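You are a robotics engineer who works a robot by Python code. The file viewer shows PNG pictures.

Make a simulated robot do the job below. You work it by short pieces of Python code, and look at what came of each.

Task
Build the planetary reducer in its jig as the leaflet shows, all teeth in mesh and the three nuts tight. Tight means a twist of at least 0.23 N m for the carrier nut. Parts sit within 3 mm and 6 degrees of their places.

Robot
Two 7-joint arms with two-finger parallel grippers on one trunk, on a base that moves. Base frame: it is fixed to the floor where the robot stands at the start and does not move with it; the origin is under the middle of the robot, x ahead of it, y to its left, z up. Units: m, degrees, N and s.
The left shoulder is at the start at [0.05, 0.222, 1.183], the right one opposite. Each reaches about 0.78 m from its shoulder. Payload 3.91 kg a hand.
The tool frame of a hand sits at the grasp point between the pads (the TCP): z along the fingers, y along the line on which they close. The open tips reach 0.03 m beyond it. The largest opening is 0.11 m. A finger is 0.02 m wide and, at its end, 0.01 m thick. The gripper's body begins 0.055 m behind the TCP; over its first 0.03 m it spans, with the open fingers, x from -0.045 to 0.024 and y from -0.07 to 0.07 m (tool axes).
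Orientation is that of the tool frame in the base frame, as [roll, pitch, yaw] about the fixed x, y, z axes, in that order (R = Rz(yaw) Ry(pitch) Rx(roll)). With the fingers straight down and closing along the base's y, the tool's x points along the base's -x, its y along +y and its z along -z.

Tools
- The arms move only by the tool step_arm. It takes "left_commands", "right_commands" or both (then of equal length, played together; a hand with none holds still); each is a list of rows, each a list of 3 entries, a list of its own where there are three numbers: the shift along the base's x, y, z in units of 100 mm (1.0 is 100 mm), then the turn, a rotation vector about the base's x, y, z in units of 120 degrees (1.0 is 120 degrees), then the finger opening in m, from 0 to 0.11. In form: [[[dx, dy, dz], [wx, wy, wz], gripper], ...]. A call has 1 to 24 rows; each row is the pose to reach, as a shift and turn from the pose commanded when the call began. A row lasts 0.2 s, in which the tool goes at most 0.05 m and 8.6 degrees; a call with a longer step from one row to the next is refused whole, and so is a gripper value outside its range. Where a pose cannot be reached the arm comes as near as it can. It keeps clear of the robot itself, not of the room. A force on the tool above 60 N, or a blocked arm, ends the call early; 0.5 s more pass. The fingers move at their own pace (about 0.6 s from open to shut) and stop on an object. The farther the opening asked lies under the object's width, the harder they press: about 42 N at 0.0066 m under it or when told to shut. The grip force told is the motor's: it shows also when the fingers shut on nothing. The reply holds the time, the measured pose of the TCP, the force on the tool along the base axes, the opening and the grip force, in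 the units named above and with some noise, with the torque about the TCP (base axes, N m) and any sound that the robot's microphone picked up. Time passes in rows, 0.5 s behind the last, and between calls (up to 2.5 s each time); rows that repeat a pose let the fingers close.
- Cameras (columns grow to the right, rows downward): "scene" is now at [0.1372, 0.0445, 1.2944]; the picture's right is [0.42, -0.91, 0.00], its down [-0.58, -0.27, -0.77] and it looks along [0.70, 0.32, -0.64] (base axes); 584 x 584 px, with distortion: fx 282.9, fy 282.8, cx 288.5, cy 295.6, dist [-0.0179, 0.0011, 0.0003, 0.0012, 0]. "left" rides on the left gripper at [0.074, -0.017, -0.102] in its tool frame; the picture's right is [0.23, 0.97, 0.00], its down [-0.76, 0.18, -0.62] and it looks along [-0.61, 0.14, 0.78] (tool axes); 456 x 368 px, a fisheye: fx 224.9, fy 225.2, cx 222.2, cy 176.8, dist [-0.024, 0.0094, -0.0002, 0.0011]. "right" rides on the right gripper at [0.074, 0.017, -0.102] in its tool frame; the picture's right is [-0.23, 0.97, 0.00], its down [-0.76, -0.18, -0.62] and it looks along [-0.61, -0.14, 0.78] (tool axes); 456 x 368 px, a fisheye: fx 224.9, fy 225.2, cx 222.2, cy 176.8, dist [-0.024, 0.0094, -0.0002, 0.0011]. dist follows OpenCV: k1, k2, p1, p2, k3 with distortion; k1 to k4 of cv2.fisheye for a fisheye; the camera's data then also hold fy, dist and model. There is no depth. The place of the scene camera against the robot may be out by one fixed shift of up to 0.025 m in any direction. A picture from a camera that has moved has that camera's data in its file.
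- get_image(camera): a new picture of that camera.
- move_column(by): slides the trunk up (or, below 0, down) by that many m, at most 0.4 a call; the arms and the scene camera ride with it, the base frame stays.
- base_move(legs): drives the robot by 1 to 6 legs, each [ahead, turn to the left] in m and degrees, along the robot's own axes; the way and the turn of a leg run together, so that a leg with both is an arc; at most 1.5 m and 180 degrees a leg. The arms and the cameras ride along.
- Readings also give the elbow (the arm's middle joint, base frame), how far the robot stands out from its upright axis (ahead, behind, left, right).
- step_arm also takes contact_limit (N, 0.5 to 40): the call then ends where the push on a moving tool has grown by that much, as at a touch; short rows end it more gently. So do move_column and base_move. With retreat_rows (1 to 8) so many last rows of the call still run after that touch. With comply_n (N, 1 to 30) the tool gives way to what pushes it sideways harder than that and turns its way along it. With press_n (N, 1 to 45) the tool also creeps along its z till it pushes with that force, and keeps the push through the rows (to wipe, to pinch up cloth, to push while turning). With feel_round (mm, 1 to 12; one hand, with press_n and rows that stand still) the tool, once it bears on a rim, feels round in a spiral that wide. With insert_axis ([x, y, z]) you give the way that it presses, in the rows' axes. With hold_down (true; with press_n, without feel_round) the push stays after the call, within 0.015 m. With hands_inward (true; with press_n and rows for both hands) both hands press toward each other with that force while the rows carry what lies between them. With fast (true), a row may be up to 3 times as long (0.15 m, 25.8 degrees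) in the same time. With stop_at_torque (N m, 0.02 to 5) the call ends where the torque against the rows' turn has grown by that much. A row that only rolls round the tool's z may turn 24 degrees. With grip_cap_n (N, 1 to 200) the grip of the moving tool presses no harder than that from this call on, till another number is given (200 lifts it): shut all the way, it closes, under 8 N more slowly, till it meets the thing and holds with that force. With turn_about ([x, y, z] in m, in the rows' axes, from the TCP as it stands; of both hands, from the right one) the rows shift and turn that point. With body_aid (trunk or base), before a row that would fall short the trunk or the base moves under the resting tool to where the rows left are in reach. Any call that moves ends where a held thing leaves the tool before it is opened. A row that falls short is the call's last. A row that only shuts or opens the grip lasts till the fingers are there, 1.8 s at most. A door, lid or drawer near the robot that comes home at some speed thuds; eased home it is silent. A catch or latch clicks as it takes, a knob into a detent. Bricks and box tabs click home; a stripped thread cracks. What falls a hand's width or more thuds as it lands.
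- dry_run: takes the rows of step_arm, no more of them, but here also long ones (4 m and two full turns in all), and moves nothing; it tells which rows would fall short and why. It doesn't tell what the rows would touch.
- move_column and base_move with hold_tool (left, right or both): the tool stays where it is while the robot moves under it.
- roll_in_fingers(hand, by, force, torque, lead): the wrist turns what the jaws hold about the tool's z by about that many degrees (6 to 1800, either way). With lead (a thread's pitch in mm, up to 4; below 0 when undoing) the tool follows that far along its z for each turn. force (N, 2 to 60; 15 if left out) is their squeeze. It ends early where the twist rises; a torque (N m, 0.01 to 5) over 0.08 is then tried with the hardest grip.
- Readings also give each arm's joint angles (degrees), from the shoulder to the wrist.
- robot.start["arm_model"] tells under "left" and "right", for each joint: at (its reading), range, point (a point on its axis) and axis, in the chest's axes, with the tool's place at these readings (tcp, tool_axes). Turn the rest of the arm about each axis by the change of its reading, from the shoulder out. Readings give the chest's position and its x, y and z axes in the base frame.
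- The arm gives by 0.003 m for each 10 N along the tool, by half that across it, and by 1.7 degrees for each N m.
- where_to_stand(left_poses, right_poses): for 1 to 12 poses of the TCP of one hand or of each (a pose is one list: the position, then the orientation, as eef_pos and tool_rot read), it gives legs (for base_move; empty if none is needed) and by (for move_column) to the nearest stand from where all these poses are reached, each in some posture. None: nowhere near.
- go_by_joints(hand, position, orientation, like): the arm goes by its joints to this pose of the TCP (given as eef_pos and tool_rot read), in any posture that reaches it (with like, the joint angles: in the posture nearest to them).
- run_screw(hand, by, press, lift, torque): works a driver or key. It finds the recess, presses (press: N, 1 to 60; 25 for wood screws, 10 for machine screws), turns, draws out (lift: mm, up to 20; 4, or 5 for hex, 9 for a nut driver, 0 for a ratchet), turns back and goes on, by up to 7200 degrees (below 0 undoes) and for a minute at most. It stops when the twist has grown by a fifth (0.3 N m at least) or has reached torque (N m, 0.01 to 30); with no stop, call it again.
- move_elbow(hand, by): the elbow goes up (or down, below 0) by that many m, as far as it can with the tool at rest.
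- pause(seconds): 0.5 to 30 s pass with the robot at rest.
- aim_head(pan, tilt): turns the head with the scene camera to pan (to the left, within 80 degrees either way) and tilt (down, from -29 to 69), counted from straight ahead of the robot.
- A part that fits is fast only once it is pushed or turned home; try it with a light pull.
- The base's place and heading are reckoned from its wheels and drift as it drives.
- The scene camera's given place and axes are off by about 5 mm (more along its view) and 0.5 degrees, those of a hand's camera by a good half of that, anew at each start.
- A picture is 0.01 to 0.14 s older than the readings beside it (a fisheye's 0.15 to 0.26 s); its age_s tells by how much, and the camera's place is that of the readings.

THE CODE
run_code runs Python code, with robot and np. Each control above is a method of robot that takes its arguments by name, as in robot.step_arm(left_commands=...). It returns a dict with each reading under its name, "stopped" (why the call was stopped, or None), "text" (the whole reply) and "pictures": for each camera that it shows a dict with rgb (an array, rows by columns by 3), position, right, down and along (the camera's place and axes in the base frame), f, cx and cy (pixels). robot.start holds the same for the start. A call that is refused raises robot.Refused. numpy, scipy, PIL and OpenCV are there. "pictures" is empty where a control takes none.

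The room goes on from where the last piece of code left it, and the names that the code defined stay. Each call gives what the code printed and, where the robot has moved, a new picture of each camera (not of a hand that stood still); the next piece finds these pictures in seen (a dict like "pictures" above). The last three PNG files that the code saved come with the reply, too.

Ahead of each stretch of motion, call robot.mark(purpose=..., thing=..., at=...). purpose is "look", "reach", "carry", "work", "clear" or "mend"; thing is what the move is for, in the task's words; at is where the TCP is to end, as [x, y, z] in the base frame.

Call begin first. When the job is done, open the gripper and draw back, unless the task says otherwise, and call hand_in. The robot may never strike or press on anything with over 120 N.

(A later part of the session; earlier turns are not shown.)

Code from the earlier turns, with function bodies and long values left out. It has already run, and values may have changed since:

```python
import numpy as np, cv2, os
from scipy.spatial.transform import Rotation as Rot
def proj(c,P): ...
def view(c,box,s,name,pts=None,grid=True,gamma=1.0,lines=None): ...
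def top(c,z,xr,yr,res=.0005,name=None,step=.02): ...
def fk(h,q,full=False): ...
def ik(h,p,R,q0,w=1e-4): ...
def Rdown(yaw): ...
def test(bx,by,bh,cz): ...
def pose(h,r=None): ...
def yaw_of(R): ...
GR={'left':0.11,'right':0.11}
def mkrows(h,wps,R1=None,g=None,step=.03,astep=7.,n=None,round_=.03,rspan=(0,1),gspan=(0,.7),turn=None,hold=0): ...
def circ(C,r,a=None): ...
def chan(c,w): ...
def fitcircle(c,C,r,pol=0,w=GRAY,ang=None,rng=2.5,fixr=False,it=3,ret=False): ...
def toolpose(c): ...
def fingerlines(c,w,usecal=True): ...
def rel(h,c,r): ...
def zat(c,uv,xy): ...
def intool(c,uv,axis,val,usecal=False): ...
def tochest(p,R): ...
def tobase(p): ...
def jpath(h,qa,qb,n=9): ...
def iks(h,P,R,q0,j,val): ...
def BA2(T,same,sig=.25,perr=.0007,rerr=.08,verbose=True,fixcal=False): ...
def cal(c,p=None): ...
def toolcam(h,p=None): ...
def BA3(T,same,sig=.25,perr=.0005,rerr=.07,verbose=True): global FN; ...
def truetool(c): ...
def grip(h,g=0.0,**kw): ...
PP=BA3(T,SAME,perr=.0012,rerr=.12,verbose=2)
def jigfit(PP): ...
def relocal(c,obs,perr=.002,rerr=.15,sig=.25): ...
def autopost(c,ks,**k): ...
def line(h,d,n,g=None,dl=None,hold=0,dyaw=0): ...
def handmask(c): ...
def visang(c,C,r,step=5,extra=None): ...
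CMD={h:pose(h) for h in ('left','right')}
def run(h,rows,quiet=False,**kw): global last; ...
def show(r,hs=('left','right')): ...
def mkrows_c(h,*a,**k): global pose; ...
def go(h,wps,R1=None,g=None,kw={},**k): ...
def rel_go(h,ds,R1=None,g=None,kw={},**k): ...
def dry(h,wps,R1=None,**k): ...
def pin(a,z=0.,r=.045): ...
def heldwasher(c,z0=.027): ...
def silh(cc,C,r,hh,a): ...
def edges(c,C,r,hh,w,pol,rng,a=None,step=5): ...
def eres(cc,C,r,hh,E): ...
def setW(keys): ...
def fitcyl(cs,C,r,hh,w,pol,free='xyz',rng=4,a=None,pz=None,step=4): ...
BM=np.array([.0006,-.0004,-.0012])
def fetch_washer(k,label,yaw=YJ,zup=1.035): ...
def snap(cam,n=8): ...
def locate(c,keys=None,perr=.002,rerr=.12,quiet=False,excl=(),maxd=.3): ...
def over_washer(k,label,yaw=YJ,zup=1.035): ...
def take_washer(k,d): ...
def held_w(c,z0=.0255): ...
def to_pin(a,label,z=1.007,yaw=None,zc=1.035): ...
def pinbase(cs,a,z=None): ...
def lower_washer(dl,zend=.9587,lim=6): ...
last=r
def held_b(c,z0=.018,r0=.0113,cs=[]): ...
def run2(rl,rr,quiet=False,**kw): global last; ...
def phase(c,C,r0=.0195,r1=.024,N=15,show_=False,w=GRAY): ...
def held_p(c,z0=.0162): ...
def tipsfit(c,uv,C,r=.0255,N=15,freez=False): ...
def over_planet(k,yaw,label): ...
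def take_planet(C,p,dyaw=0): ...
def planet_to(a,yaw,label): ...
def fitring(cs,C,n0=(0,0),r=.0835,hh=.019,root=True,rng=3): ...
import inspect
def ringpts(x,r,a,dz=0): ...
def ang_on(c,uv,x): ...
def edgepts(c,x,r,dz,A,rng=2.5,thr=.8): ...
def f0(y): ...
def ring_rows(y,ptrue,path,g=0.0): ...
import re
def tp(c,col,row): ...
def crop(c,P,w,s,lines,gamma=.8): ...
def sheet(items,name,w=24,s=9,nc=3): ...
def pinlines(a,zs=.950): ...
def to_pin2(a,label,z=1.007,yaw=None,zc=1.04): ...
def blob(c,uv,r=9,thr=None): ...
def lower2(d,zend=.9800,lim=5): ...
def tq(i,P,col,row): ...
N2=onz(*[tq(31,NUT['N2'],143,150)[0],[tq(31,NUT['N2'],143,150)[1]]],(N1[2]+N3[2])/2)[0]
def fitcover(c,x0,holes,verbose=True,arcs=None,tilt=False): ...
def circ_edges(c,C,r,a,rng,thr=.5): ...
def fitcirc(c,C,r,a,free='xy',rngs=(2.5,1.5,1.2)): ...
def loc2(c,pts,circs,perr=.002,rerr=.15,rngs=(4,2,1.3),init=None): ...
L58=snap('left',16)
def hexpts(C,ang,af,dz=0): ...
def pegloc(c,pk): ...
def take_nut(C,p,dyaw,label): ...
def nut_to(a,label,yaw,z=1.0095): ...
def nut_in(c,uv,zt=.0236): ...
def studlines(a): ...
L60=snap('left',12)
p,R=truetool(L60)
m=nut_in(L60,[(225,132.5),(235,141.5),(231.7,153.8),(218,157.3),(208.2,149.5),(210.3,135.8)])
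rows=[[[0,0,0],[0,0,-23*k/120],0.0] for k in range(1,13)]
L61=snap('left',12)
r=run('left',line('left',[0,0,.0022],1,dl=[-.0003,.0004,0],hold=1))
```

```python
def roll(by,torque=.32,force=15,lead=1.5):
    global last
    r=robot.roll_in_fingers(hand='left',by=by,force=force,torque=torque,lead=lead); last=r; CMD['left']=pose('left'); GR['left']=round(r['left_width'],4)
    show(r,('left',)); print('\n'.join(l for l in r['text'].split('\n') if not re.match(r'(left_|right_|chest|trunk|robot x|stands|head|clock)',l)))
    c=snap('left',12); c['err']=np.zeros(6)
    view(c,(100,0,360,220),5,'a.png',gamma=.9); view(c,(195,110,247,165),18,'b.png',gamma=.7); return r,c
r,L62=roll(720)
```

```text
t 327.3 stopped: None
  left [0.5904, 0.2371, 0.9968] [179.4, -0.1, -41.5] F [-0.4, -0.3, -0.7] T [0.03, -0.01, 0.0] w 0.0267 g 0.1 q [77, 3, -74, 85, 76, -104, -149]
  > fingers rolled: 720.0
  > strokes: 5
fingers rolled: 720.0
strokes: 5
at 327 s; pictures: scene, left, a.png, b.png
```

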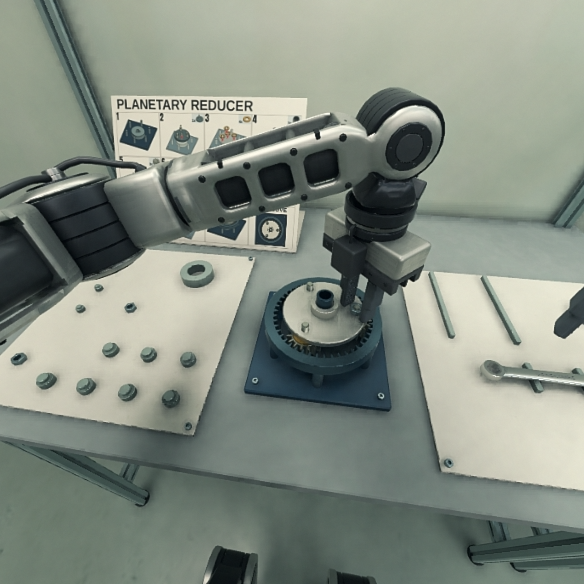

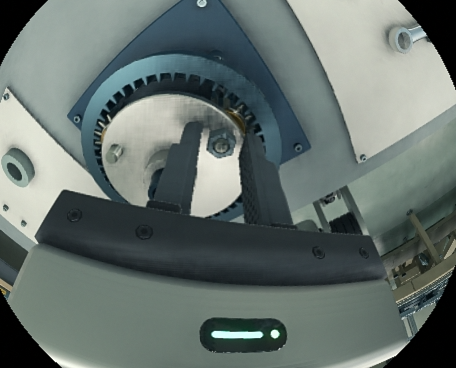

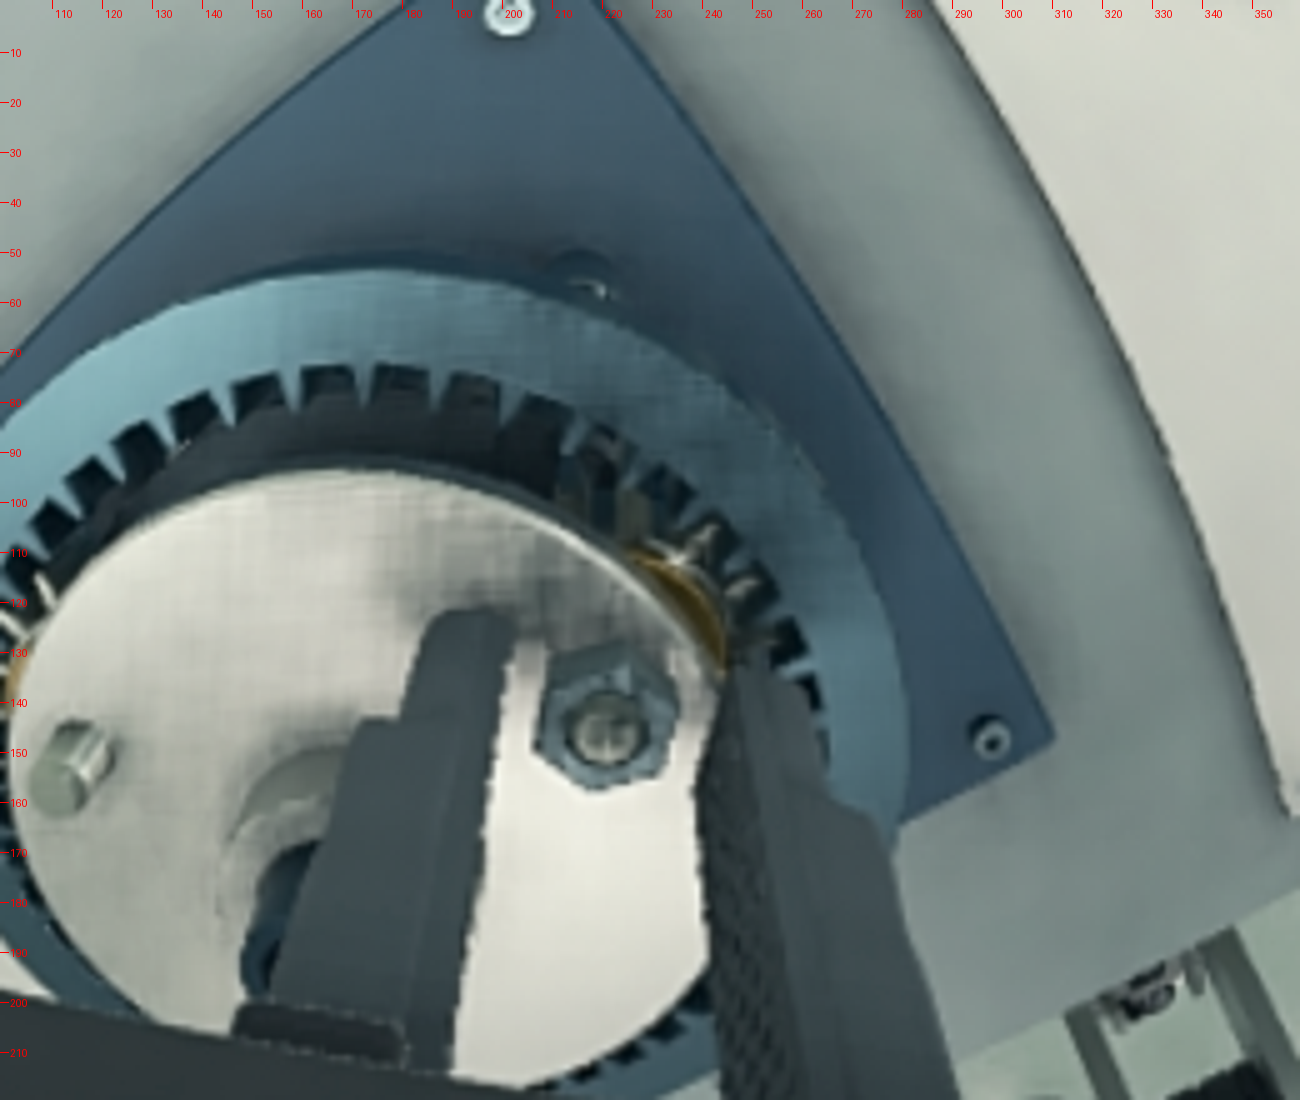

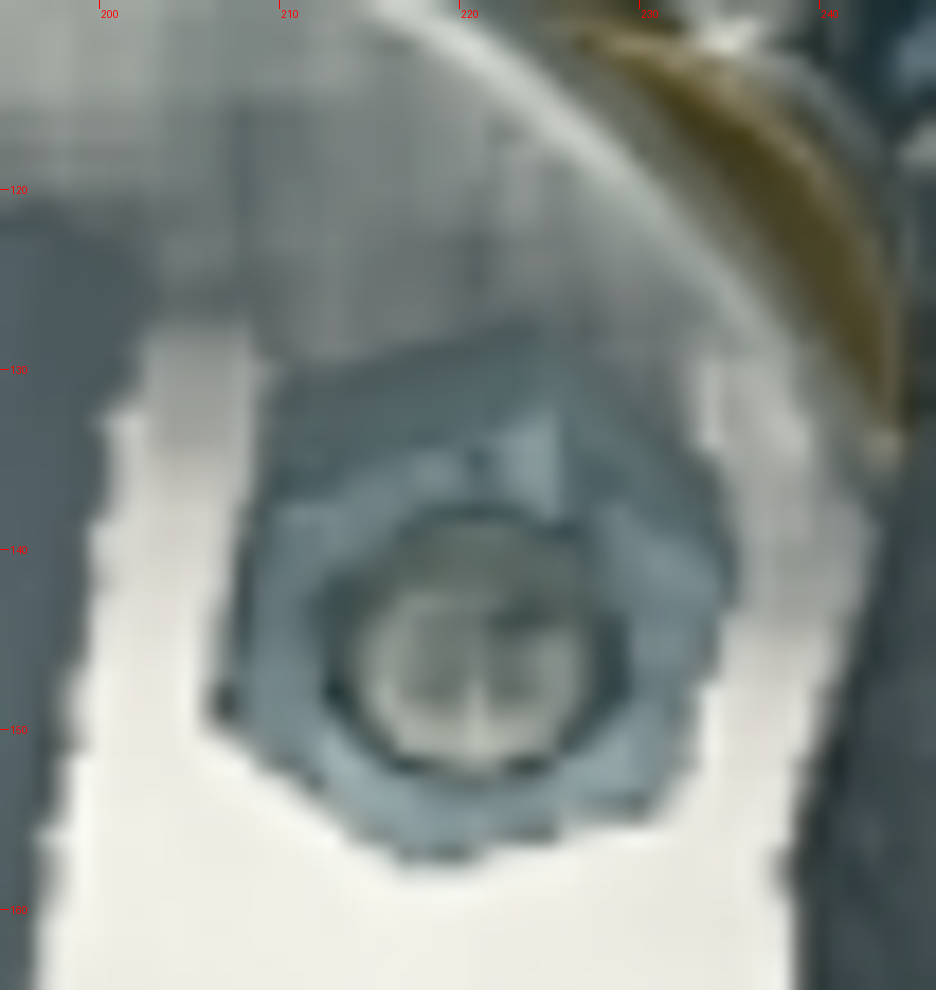

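```python
r,L63=roll(900)
```

```text
t 379.6 stopped: the twist at the wrist rose to the torque asked for
  left [0.5921, 0.2368, 0.9937] [179.6, 0.4, -15.2] F [0.5, 0.5, 1.0] T [0.02, 0.0, 0.02] w 0.0273 g 0.1 q [76, 3, -72, 85, 74, -105, -123]
  > fingers rolled: 693.0
  > strokes: 6
  > stopped: the twist at the wrist rose to the torque asked for
fingers rolled: 693.0
strokes: 6
stopped: the twist at the wrist rose to the torque asked for
at 380 s; pictures: scene, left, a.png, b.png
```

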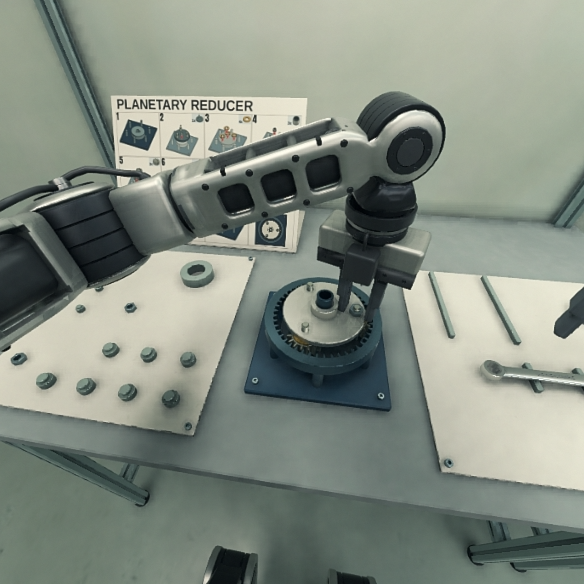

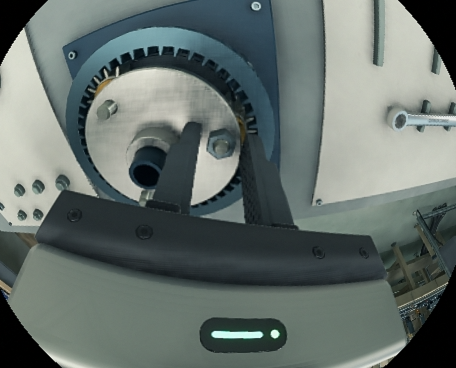

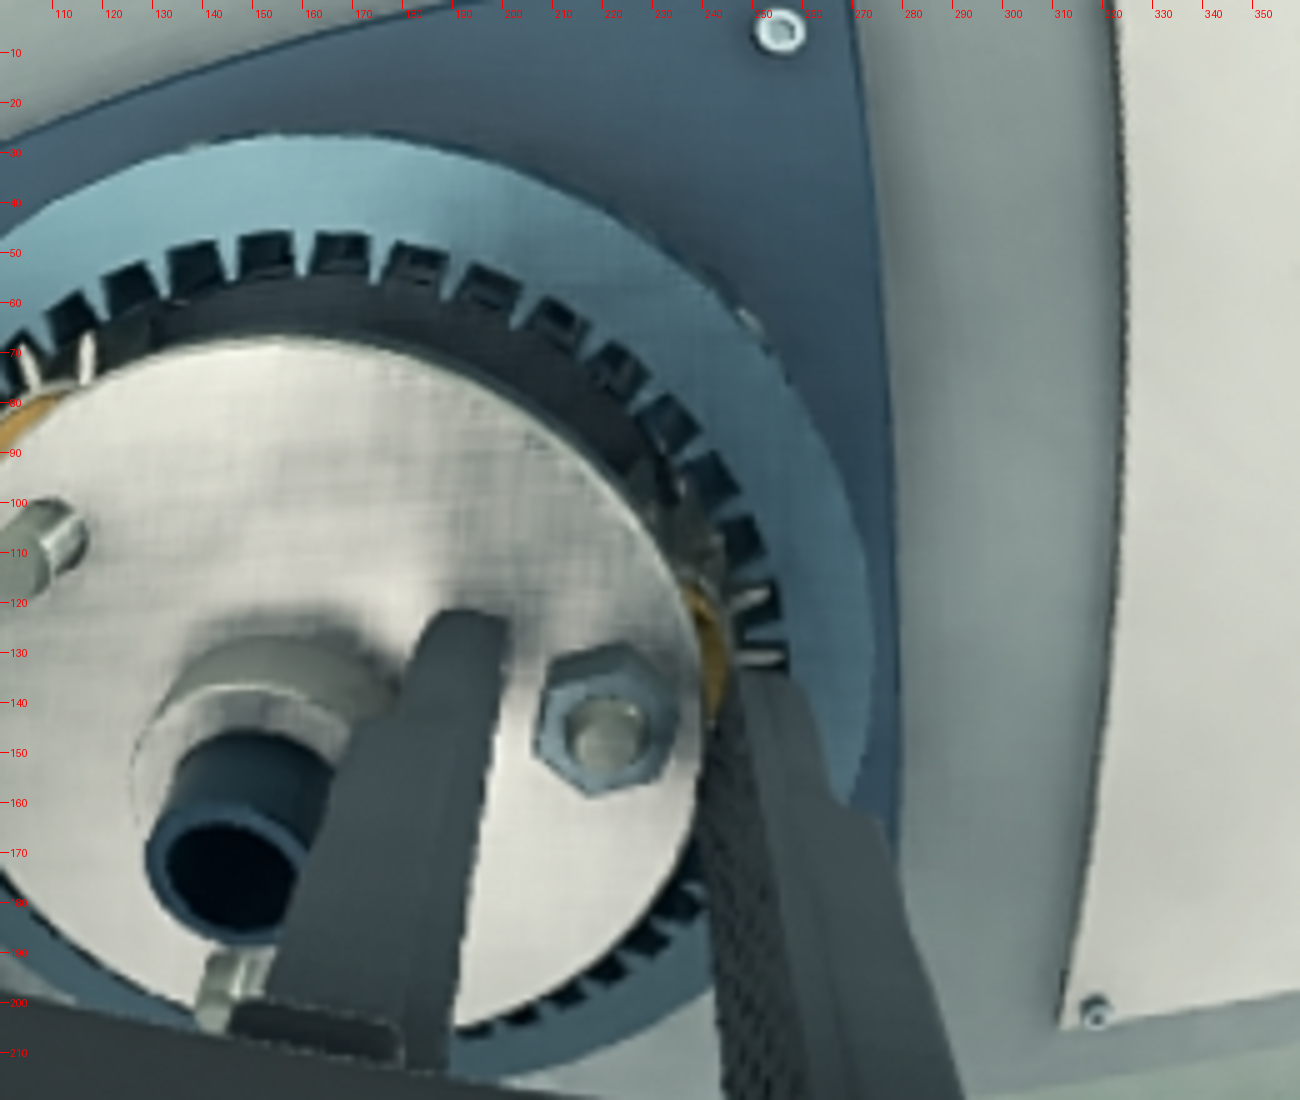

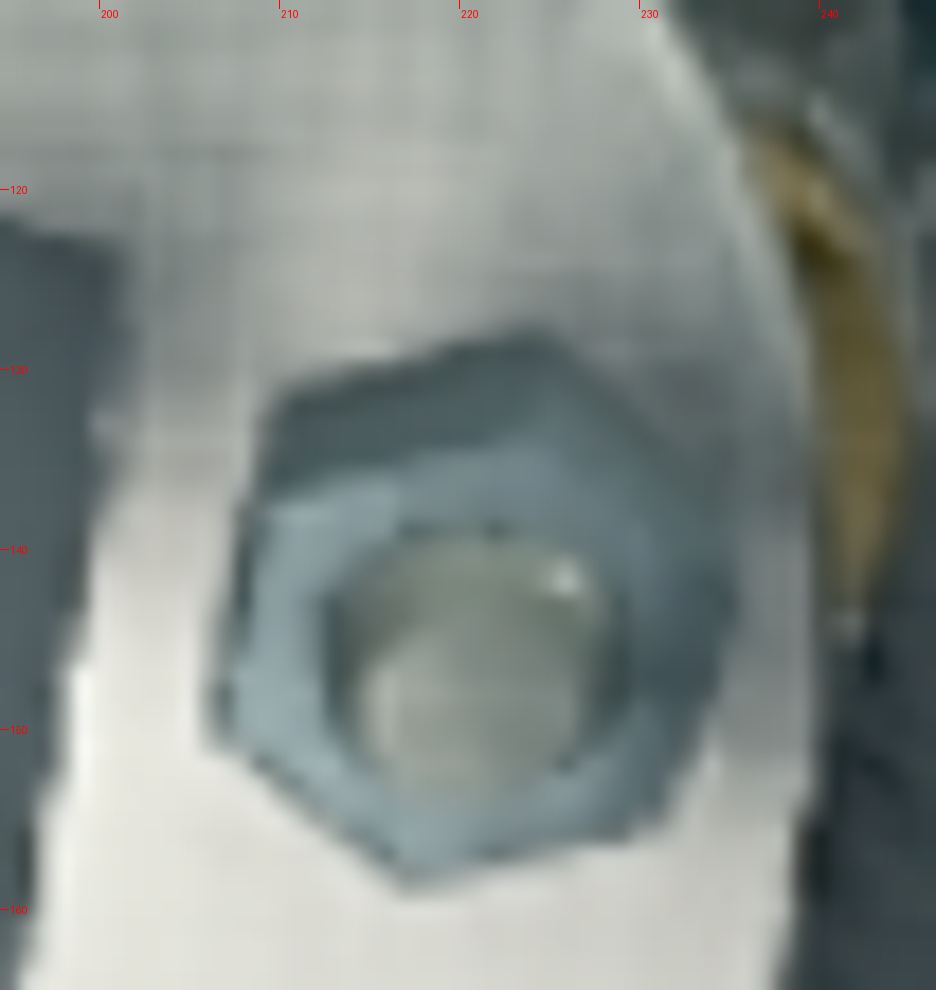

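```python
x,res,n=fitcirc(L58,N2,.0054,np.arange(0,360,10.),'xy'); print(x,res,n); N2=x[:3]
def over_nut(N,label,yaw):
    p0=CMD['left'][0]
    wps=[[p0[0],p0[1],1.05],[N[0],N[1],1.03],[N[0]-BM[0],N[1]-BM[1],.942]]; k=dict(g=.032,gspan=(.35,1),step=.034,round_=.025,rspan=(.12,.95),hold=1)
    t=dry('left',wps,Rdown(yaw),**k); print(t); assert 'every row' in t
    robot.mark(purpose="reach",thing=label,at=[N[0],N[1],.916])
    go('left',wps,Rdown(yaw),**k)
    c=snap('left',16); c['err']=np.zeros(6); cc=cal(c)
    view(c,(0,0,456,240),3,'a.png',lines=[proj(cc,circ(PP[k],.0076)) for k in('w1','w2','w3','w4','w5','w6','w7')]+[proj(cc,hexpts(N,yaw,.016))])
    view(c,(200,102,240,144),22,'b.png',gamma=.8); return c
print(yaw_of(CMD['left'][1]))
L64=over_nut(N2,"second carrier nut",-62)
S56=snap('scene',16); view(S56,(262,266,382,376),9,'c.png')
```

```text
[0.5755 0.6248 0.8924 0.0054] 0.12 35
164.8
every row is in reach
Traceback (most recent call last):
  File "code134", line 13, in <module>
    L64=over_nut(N2,"second carrier nut",-62)
  File "code134", line 8, in over_nut
    go('left',wps,Rdown(yaw),**k)
    ~~^^^^^^^^^^^^^^^^^^^^^^^^^^^
  File "code34", line 23, in go
    def go(h,wps,R1=None,g=None,kw={},**k): return run(h,mkrows_c(h,wps,R1,g,**k),**kw)
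                                                   ~~~^^^^^^^^^^^^^^^^^^^^^^^^^^^^^^^^^
  File "code34", line 5, in run
    r=robot.step_arm(**{h+'_commands':rows},**kw); last=r; GR[h]=rows[-1][2]
Refused: row 8 steps farther than a row can; nothing moved
at 380 s; pictures: scene
```

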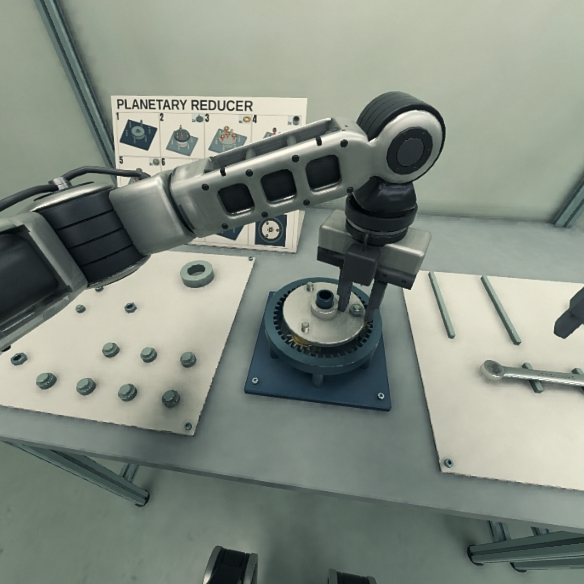

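```python
src=inspect.getsource(over_nut).replace("rspan=(.12,.95)","rspan=(.09,1.)"); exec(src)
L64=over_nut(N2,"second carrier nut",-62)
S56=snap('scene',16); view(S56,(262,266,382,376),9,'c.png')
```

```text
every row is in reach
t 384.6 stopped: None
  left [0.5739, 0.6262, 0.9419] [-179.8, -0.1, 118.0] F [0.4, -0.4, -0.4] T [0.03, 0.02, -0.05] w 0.0324 g 0.0 q [74, 65, -79, 100, 83, -88, -33]
   meas-cmd [-1.   1.  -0.1]
at 385 s; pictures: scene, left, a.png, b.png, c.png
```

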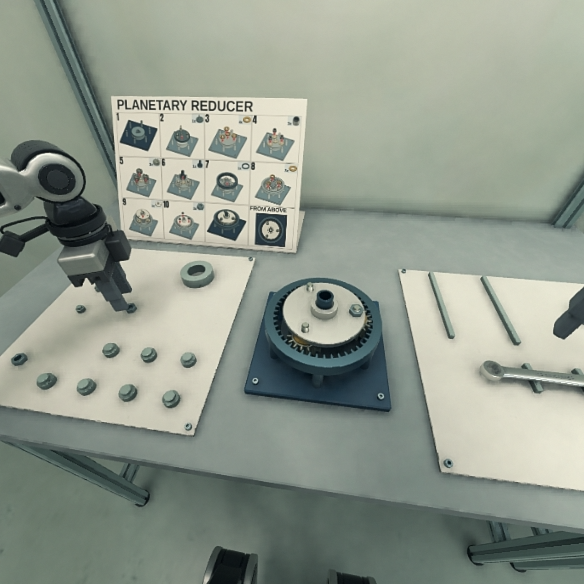

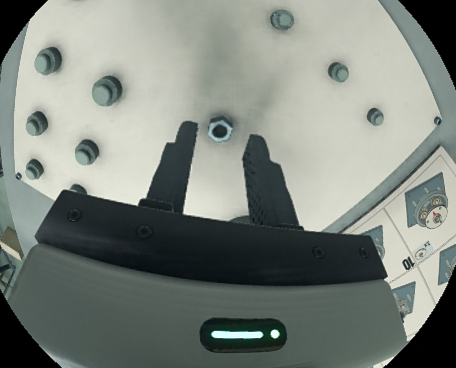

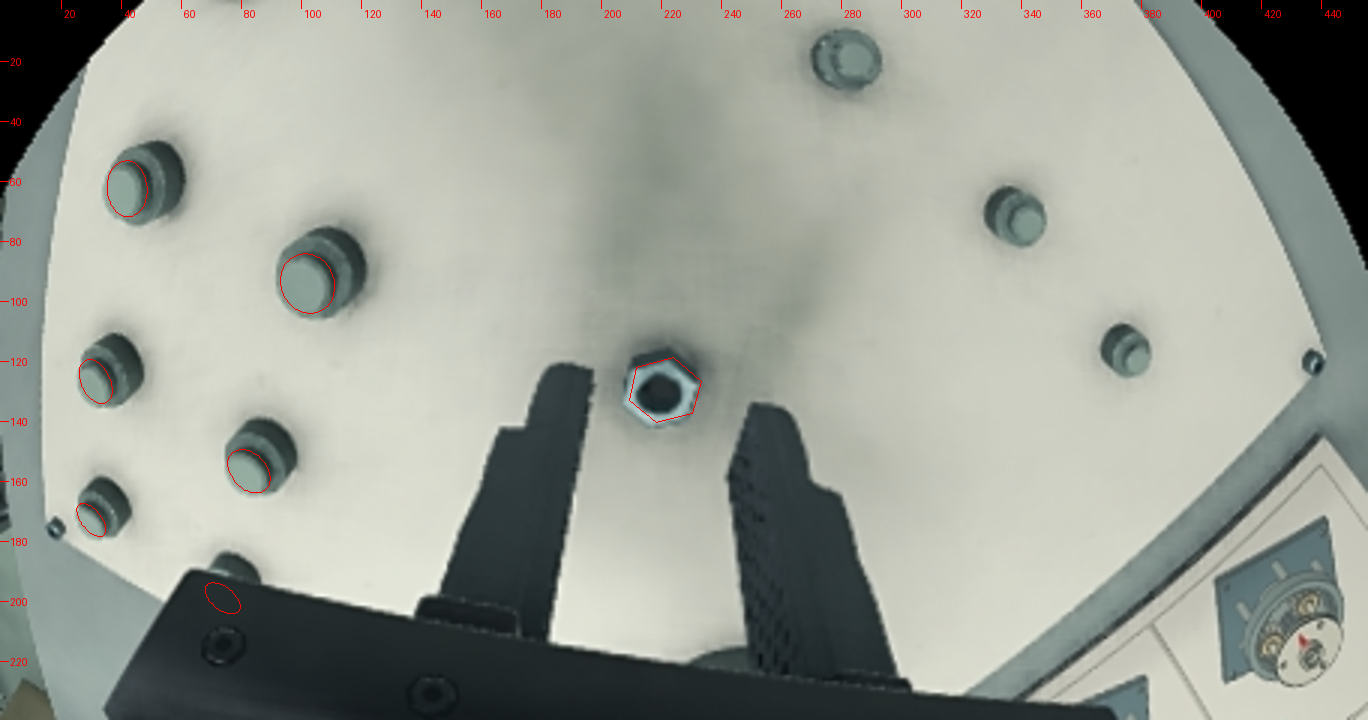

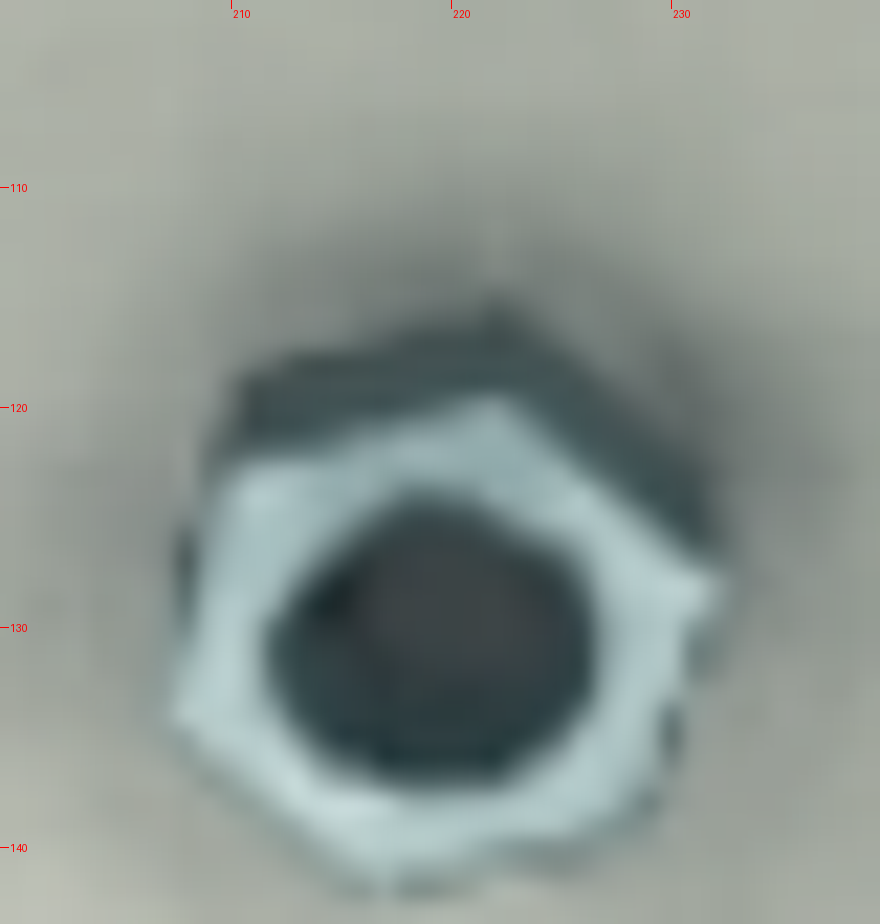

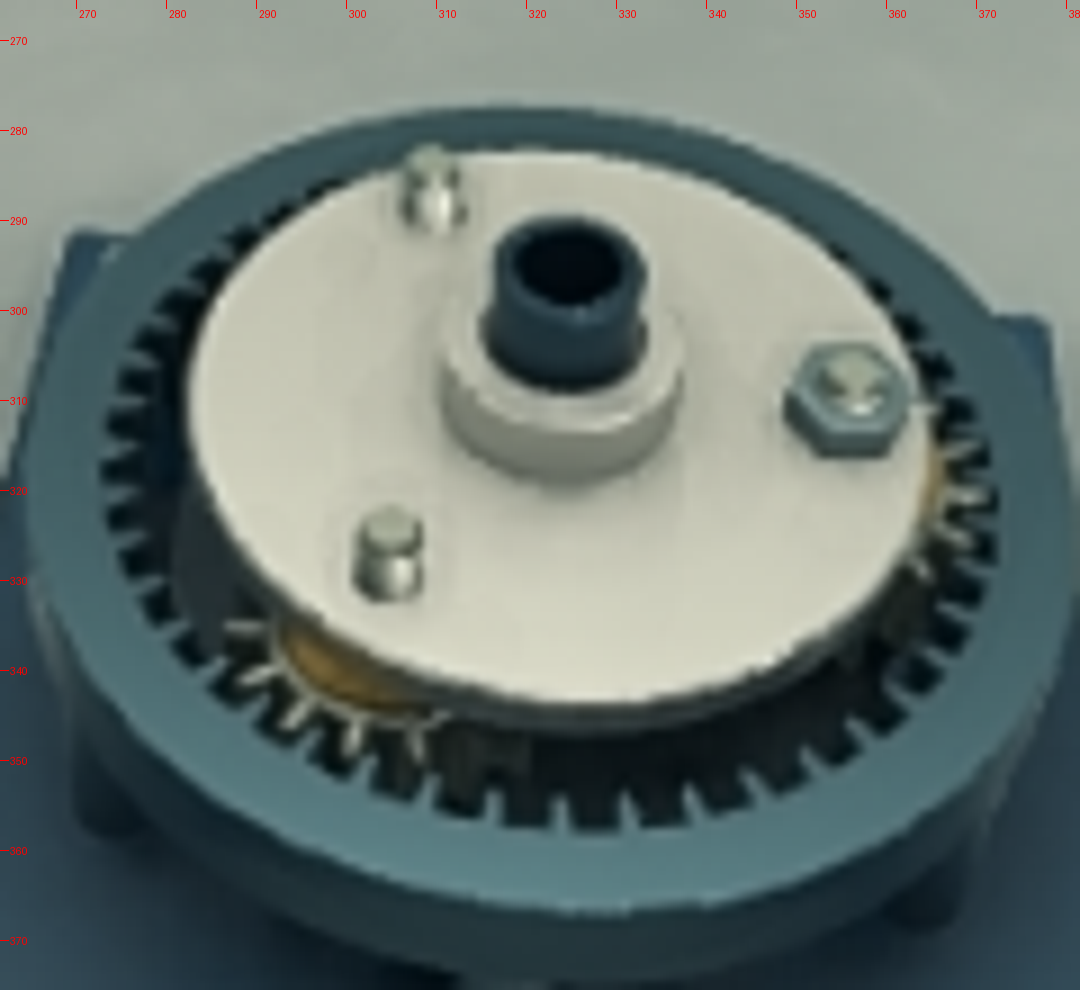

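```python
p,R=pegloc(L64,['w2','w3','w4','w6','w7'])
x,res,n=fitcirc(L64,N2,.0054,np.arange(0,360,10.),'xy'); print(x,res,n)
take_nut(x[:3]+R@[0,-.0003,0],p,0,"second carrier nut")
nut_to(30,"second carrier nut",50)
L65=snap('left',16); L65['err']=np.zeros(6); cc=cal(L65)
view(L65,(80,0,380,220),4,'a.png',gamma=.9,lines=[proj(cc,circ(pin(b,.9715),.004)) for b in(30,150,270)]+[proj(cc,circ(PP[k],.0045)) for k in('JNR','JFR','JFL','JNL')])
view(L65,(195,110,247,165),18,'b.png',gamma=.8)
```

```text
loc2 [ 0.2  0.7 -1.4] [-0.02 -0.03  0.04] pts [] edges [31, 30, 0, 33, 27] 0.17
 true tool [0.5741 0.6268 0.9405] [-179.8    -0.08  117.95] read [0.5739 0.6262 0.9419]
[0.5749 0.6242 0.8924 0.0054] 0.2 36
to go [  0.5851  -2.7056 -24.4552]
t 385.8 stopped: None
  left [0.5748, 0.6222, 0.9174] [-179.8, -0.1, 117.8] F [0.4, 0.2, 0.1] T [0.0, -0.02, 0.01] w 0.0324 g 0.1 q [75, 64, -84, 99, 82, -84, -32]
   meas-cmd [-0.6 -0.3 -0.1]
t 386.4 stopped: None
  left [0.575, 0.6223, 0.9174] [-179.8, -0.1, 117.8] F [0.0, -0.3, -0.4] T [0.01, -0.01, -0.02] w 0.0159 g 42.0 q [75, 64, -84, 99, 82, -84, -32]
   meas-cmd [-0.4 -0.2 -0.1]
t 391.3 stopped: None
  left [0.6225, 0.3126, 1.0112] [179.7, -0.2, -130.1] F [0.1, 0.3, -1.6] T [-0.06, -0.03, -0.01] w 0.0159 g 42.3 q [86, 15, -81, 86, 86, -98, 115]
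   meas-cmd [ 0.5  2.9 -0.2]
at 391 s; pictures: scene, left, a.png, b.png
```

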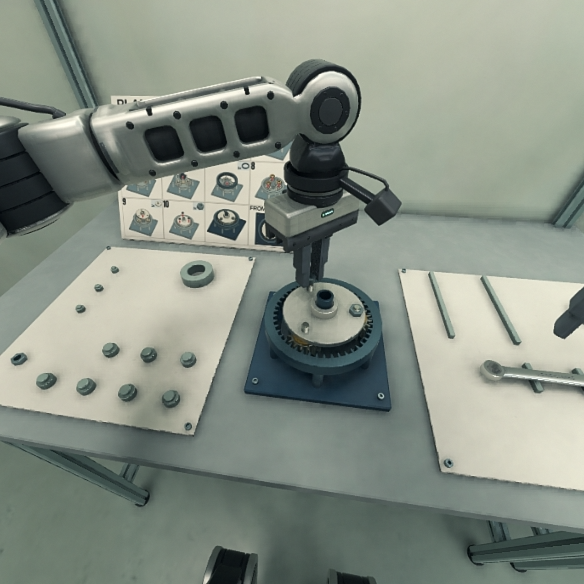

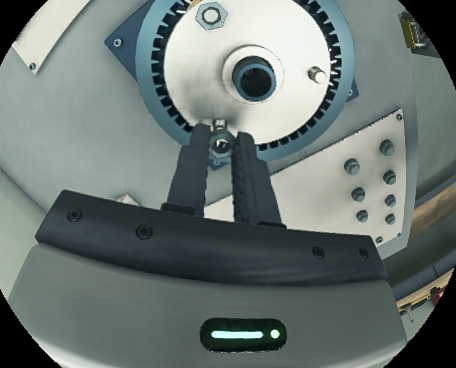

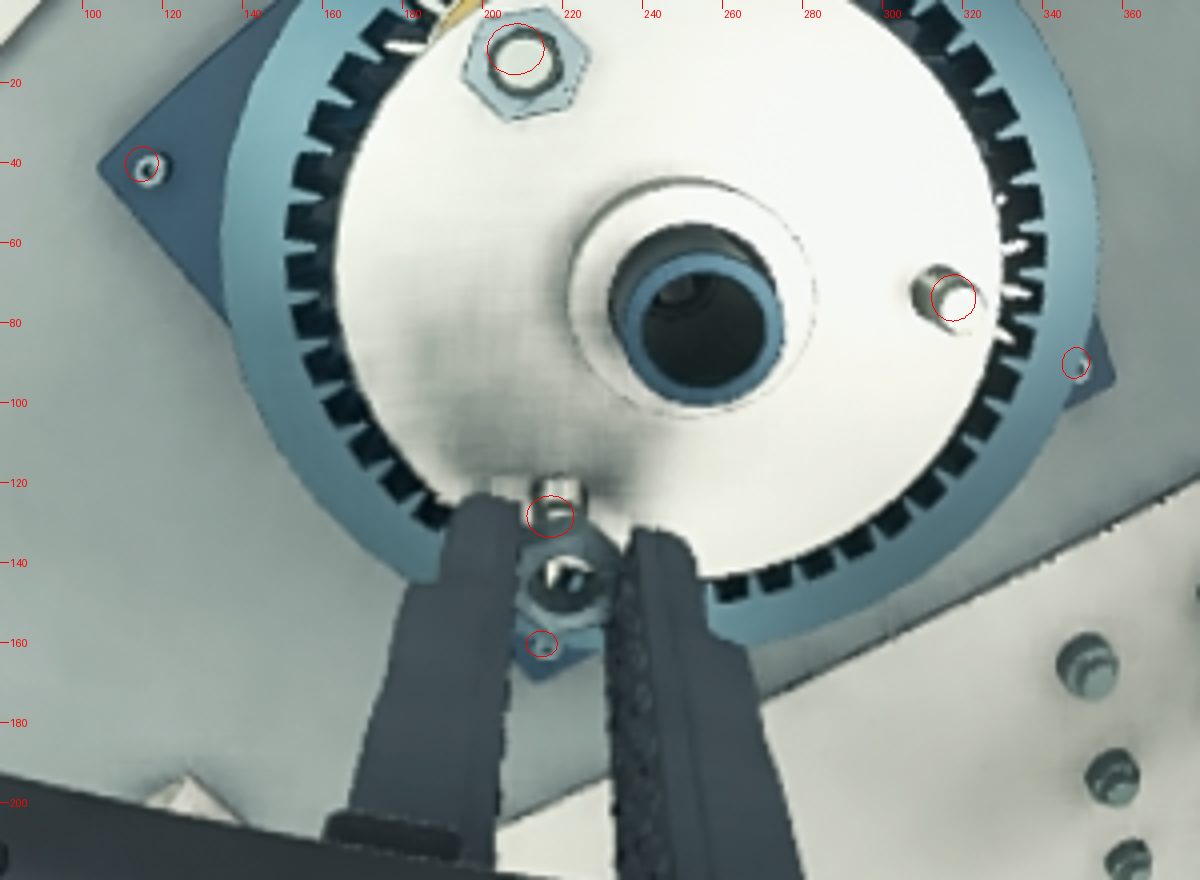

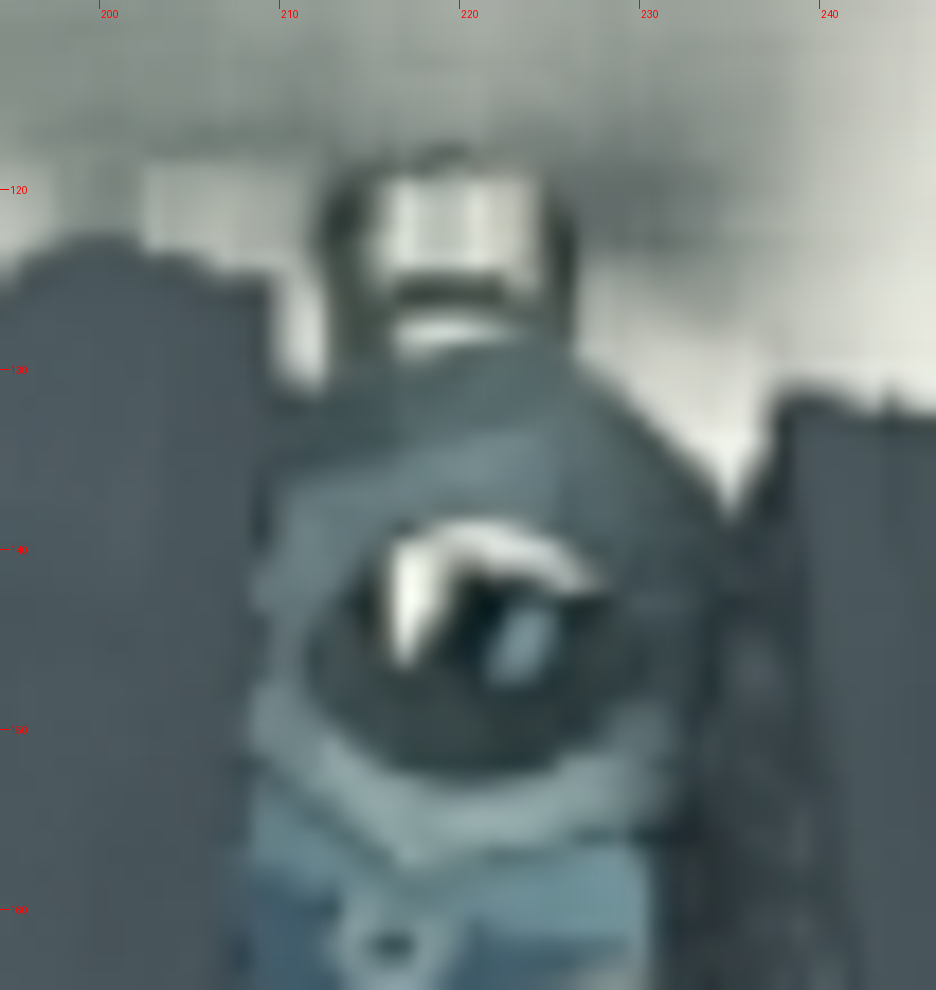

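```python
loc2(L65,[(PP['JFR'],(116.3,42)),(PP['JFL'],(216.2,162)),(pin(270,.9715),(210,15.3)),(pin(150,.9715),(319.7,77)),(pin(30,.9618),(219.4,123.8))],[])
p,R=truetool(L65); print(p,np.round(Rot.from_matrix(R).as_euler('xyz',degrees=True),2)); cc=cal(L65)
m=nut_in(L65,[(224.5,133.3),(235,142.3),(231.7,155),(217.5,158),(208,150.5),(210,136.6)])
print('off',(pin(30)-m)[:2]*1000)
yw=yaw_of(R)
sheet([(L65,pin(a,.966),studlines(a)+([hexpts(m,yw,.016),hexpts(m,yw,.016,-.0075)] if a==30 else [])) for a in(30,150)]+[(L65,PP[k],[circ(PP[k],.0045)]) for k in('JFL','JFR')],'a.png',w=16,s=16,nc=2)
```

```text
loc2 [ 0.1 -2.2 -0.2] [-0.03 -0.08  0.01] pts [ 0.03  0.17  0.03 -0.11  0.7  -0.6  -0.25 -0.06 -0.26  1.33] edges [] 
[0.6228 0.3103 1.0111] [ 179.75   -0.16 -130.16]
 nut top [0.6225 0.311  0.9875] in tool [-0.44  0.54 23.6 ] AF [16.3 15.8 16.6 16.2 15.6 16.9]
off [ 0.1168 -2.705 ]
at 391 s; pictures: a.png
```

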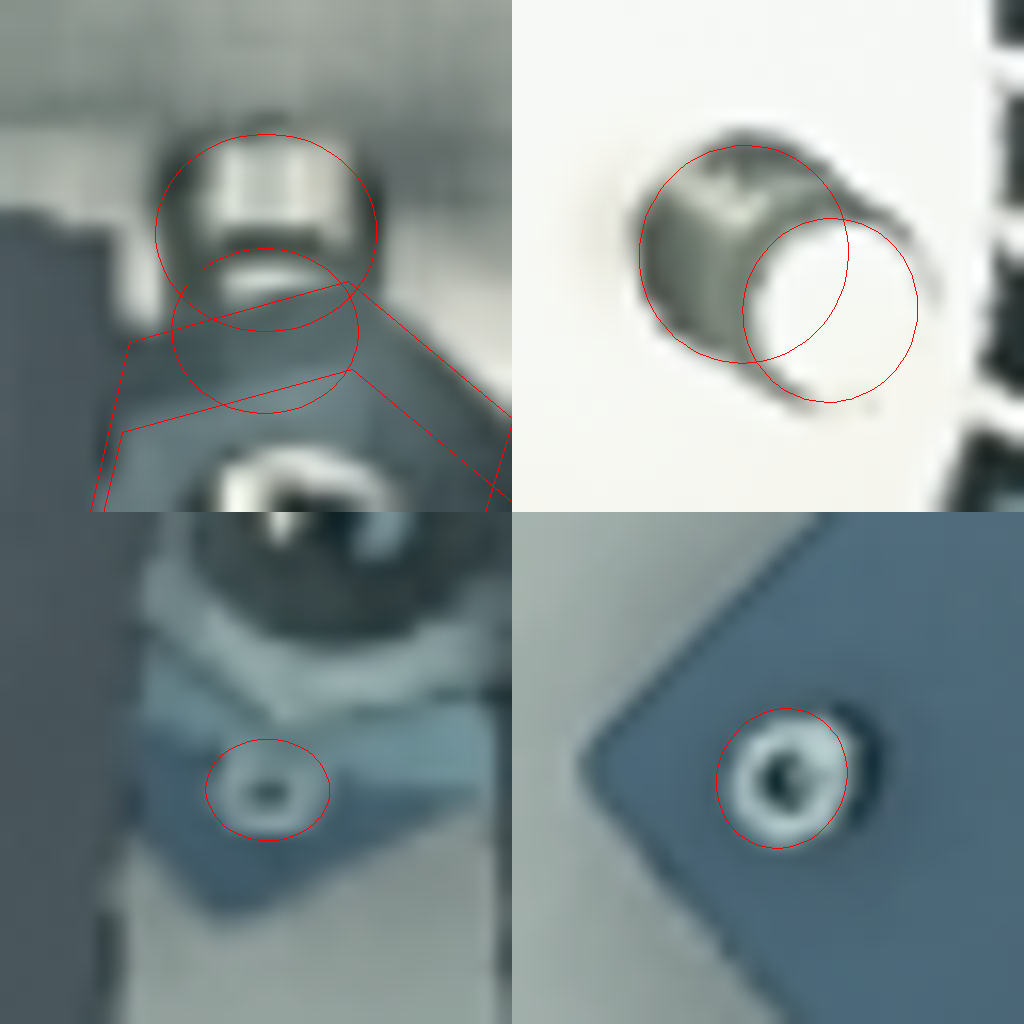

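```python
r=run('left',line('left',[0,0,-.0145],8,dl=[.0001,-.0022,0]),contact_limit=4)
L66=snap('left',12); L66['err']=np.zeros(6); view(L66,(195,110,247,165),18,'b.png',gamma=.8)
```

```text
t 393.4 stopped: stopped in row 8 (left hand): the force on the tool changed by as much as was asked; the commanded pose now lies on the row's line, as far along as the tool got
  left [0.6217, 0.3082, 1.0006] [179.7, -0.1, -130.1] F [0.3, -0.3, 0.2] T [0.03, 0.01, 0.01] w 0.0159 g 42.1 q [85, 15, -83, 86, 85, -96, 115]
   meas-cmd [0. 0. 0.]
at 393 s; pictures: scene, left, b.png
```

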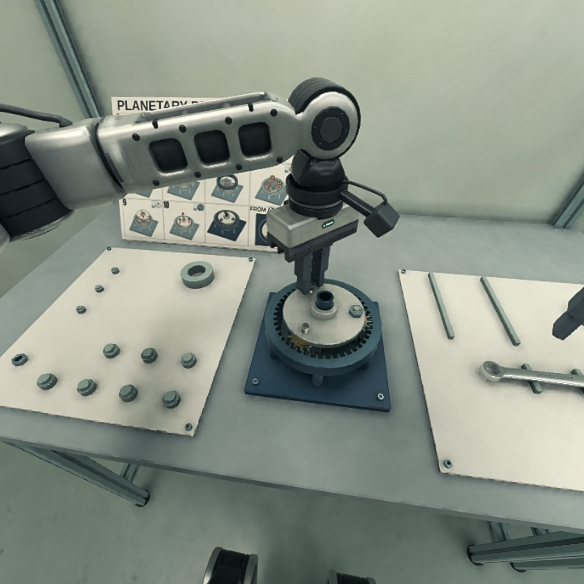

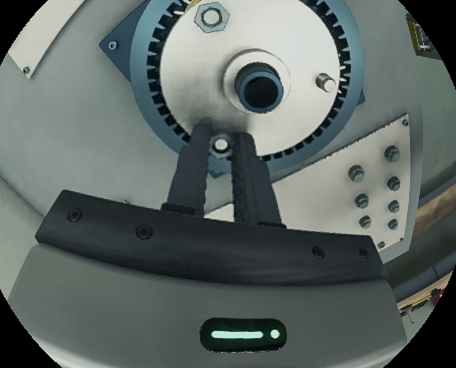

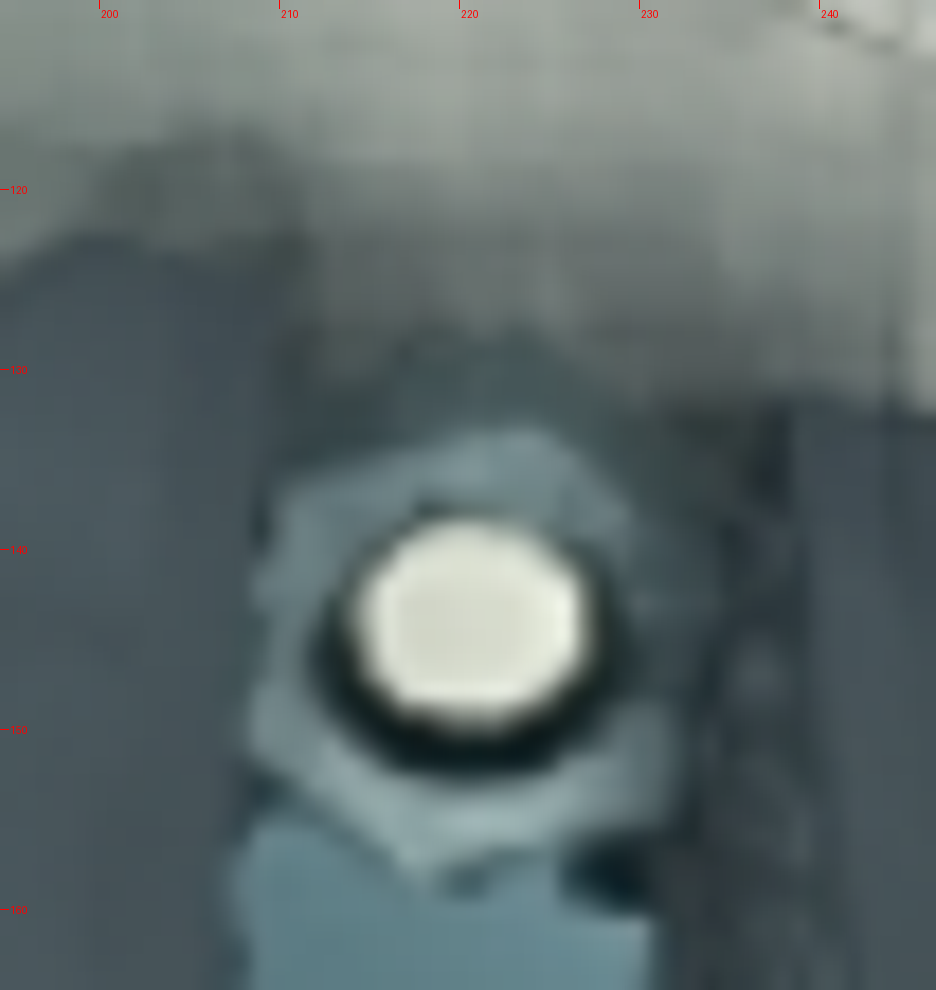

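```python
robot.mark(purpose="work",thing="second carrier nut",at=[.6222,.3085,.994])
rows=[[[0,0,0],[0,0,-23*k/120],0.0] for k in range(1,12)]
r=run('left',rows,press_n=4,stop_at_torque=.15); assert r['stopped'] is None
L67=snap('left',8); view(L67,(195,110,247,165),18,'c.png',gamma=.8)
F=np.array(r['left_ft_force']); dl=np.clip(F[:2]*.00013,-.0007,.0007)
r=run('left',line('left',[0,0,.0022],1,dl=[dl[0],dl[1],0]))
r,L68=roll(1680)
```

```text
t 396.4 stopped: None
  left [0.6216, 0.3099, 0.9981] [-179.9, -0.2, -23.1] F [1.7, 0.6, 5.0] T [0.01, 0.08, 0.01] w 0.0159 g 41.7 q [85, 15, -83, 86, 85, -95, -138]
   meas-cmd [0. 0. 0.]
t 396.9 stopped: None
  left [0.6216, 0.3099, 0.9981] [-180.0, -0.2, -23.1] F [0.6, 0.2, -2.1] T [-0.02, -0.02, 0.01] w 0.0159 g 41.9 q [85, 15, -83, 86, 85, -95, -138]
   meas-cmd [-0.2 -0.1 -2.2]
t 458.8 stopped: None
  left [0.6213, 0.3105, 0.9947] [179.6, 0.9, -34.0] F [-0.5, 0.6, -0.6] T [0.03, -0.01, 0.0] w 0.0265 g 0.1 q [76, 13, -71, 85, 76, -105, -151]
  > fingers rolled: 1090.0
  > strokes: 7
fingers rolled: 1090.0
strokes: 7
at 459 s; pictures: scene, left, c.png, a.png, b.png
```

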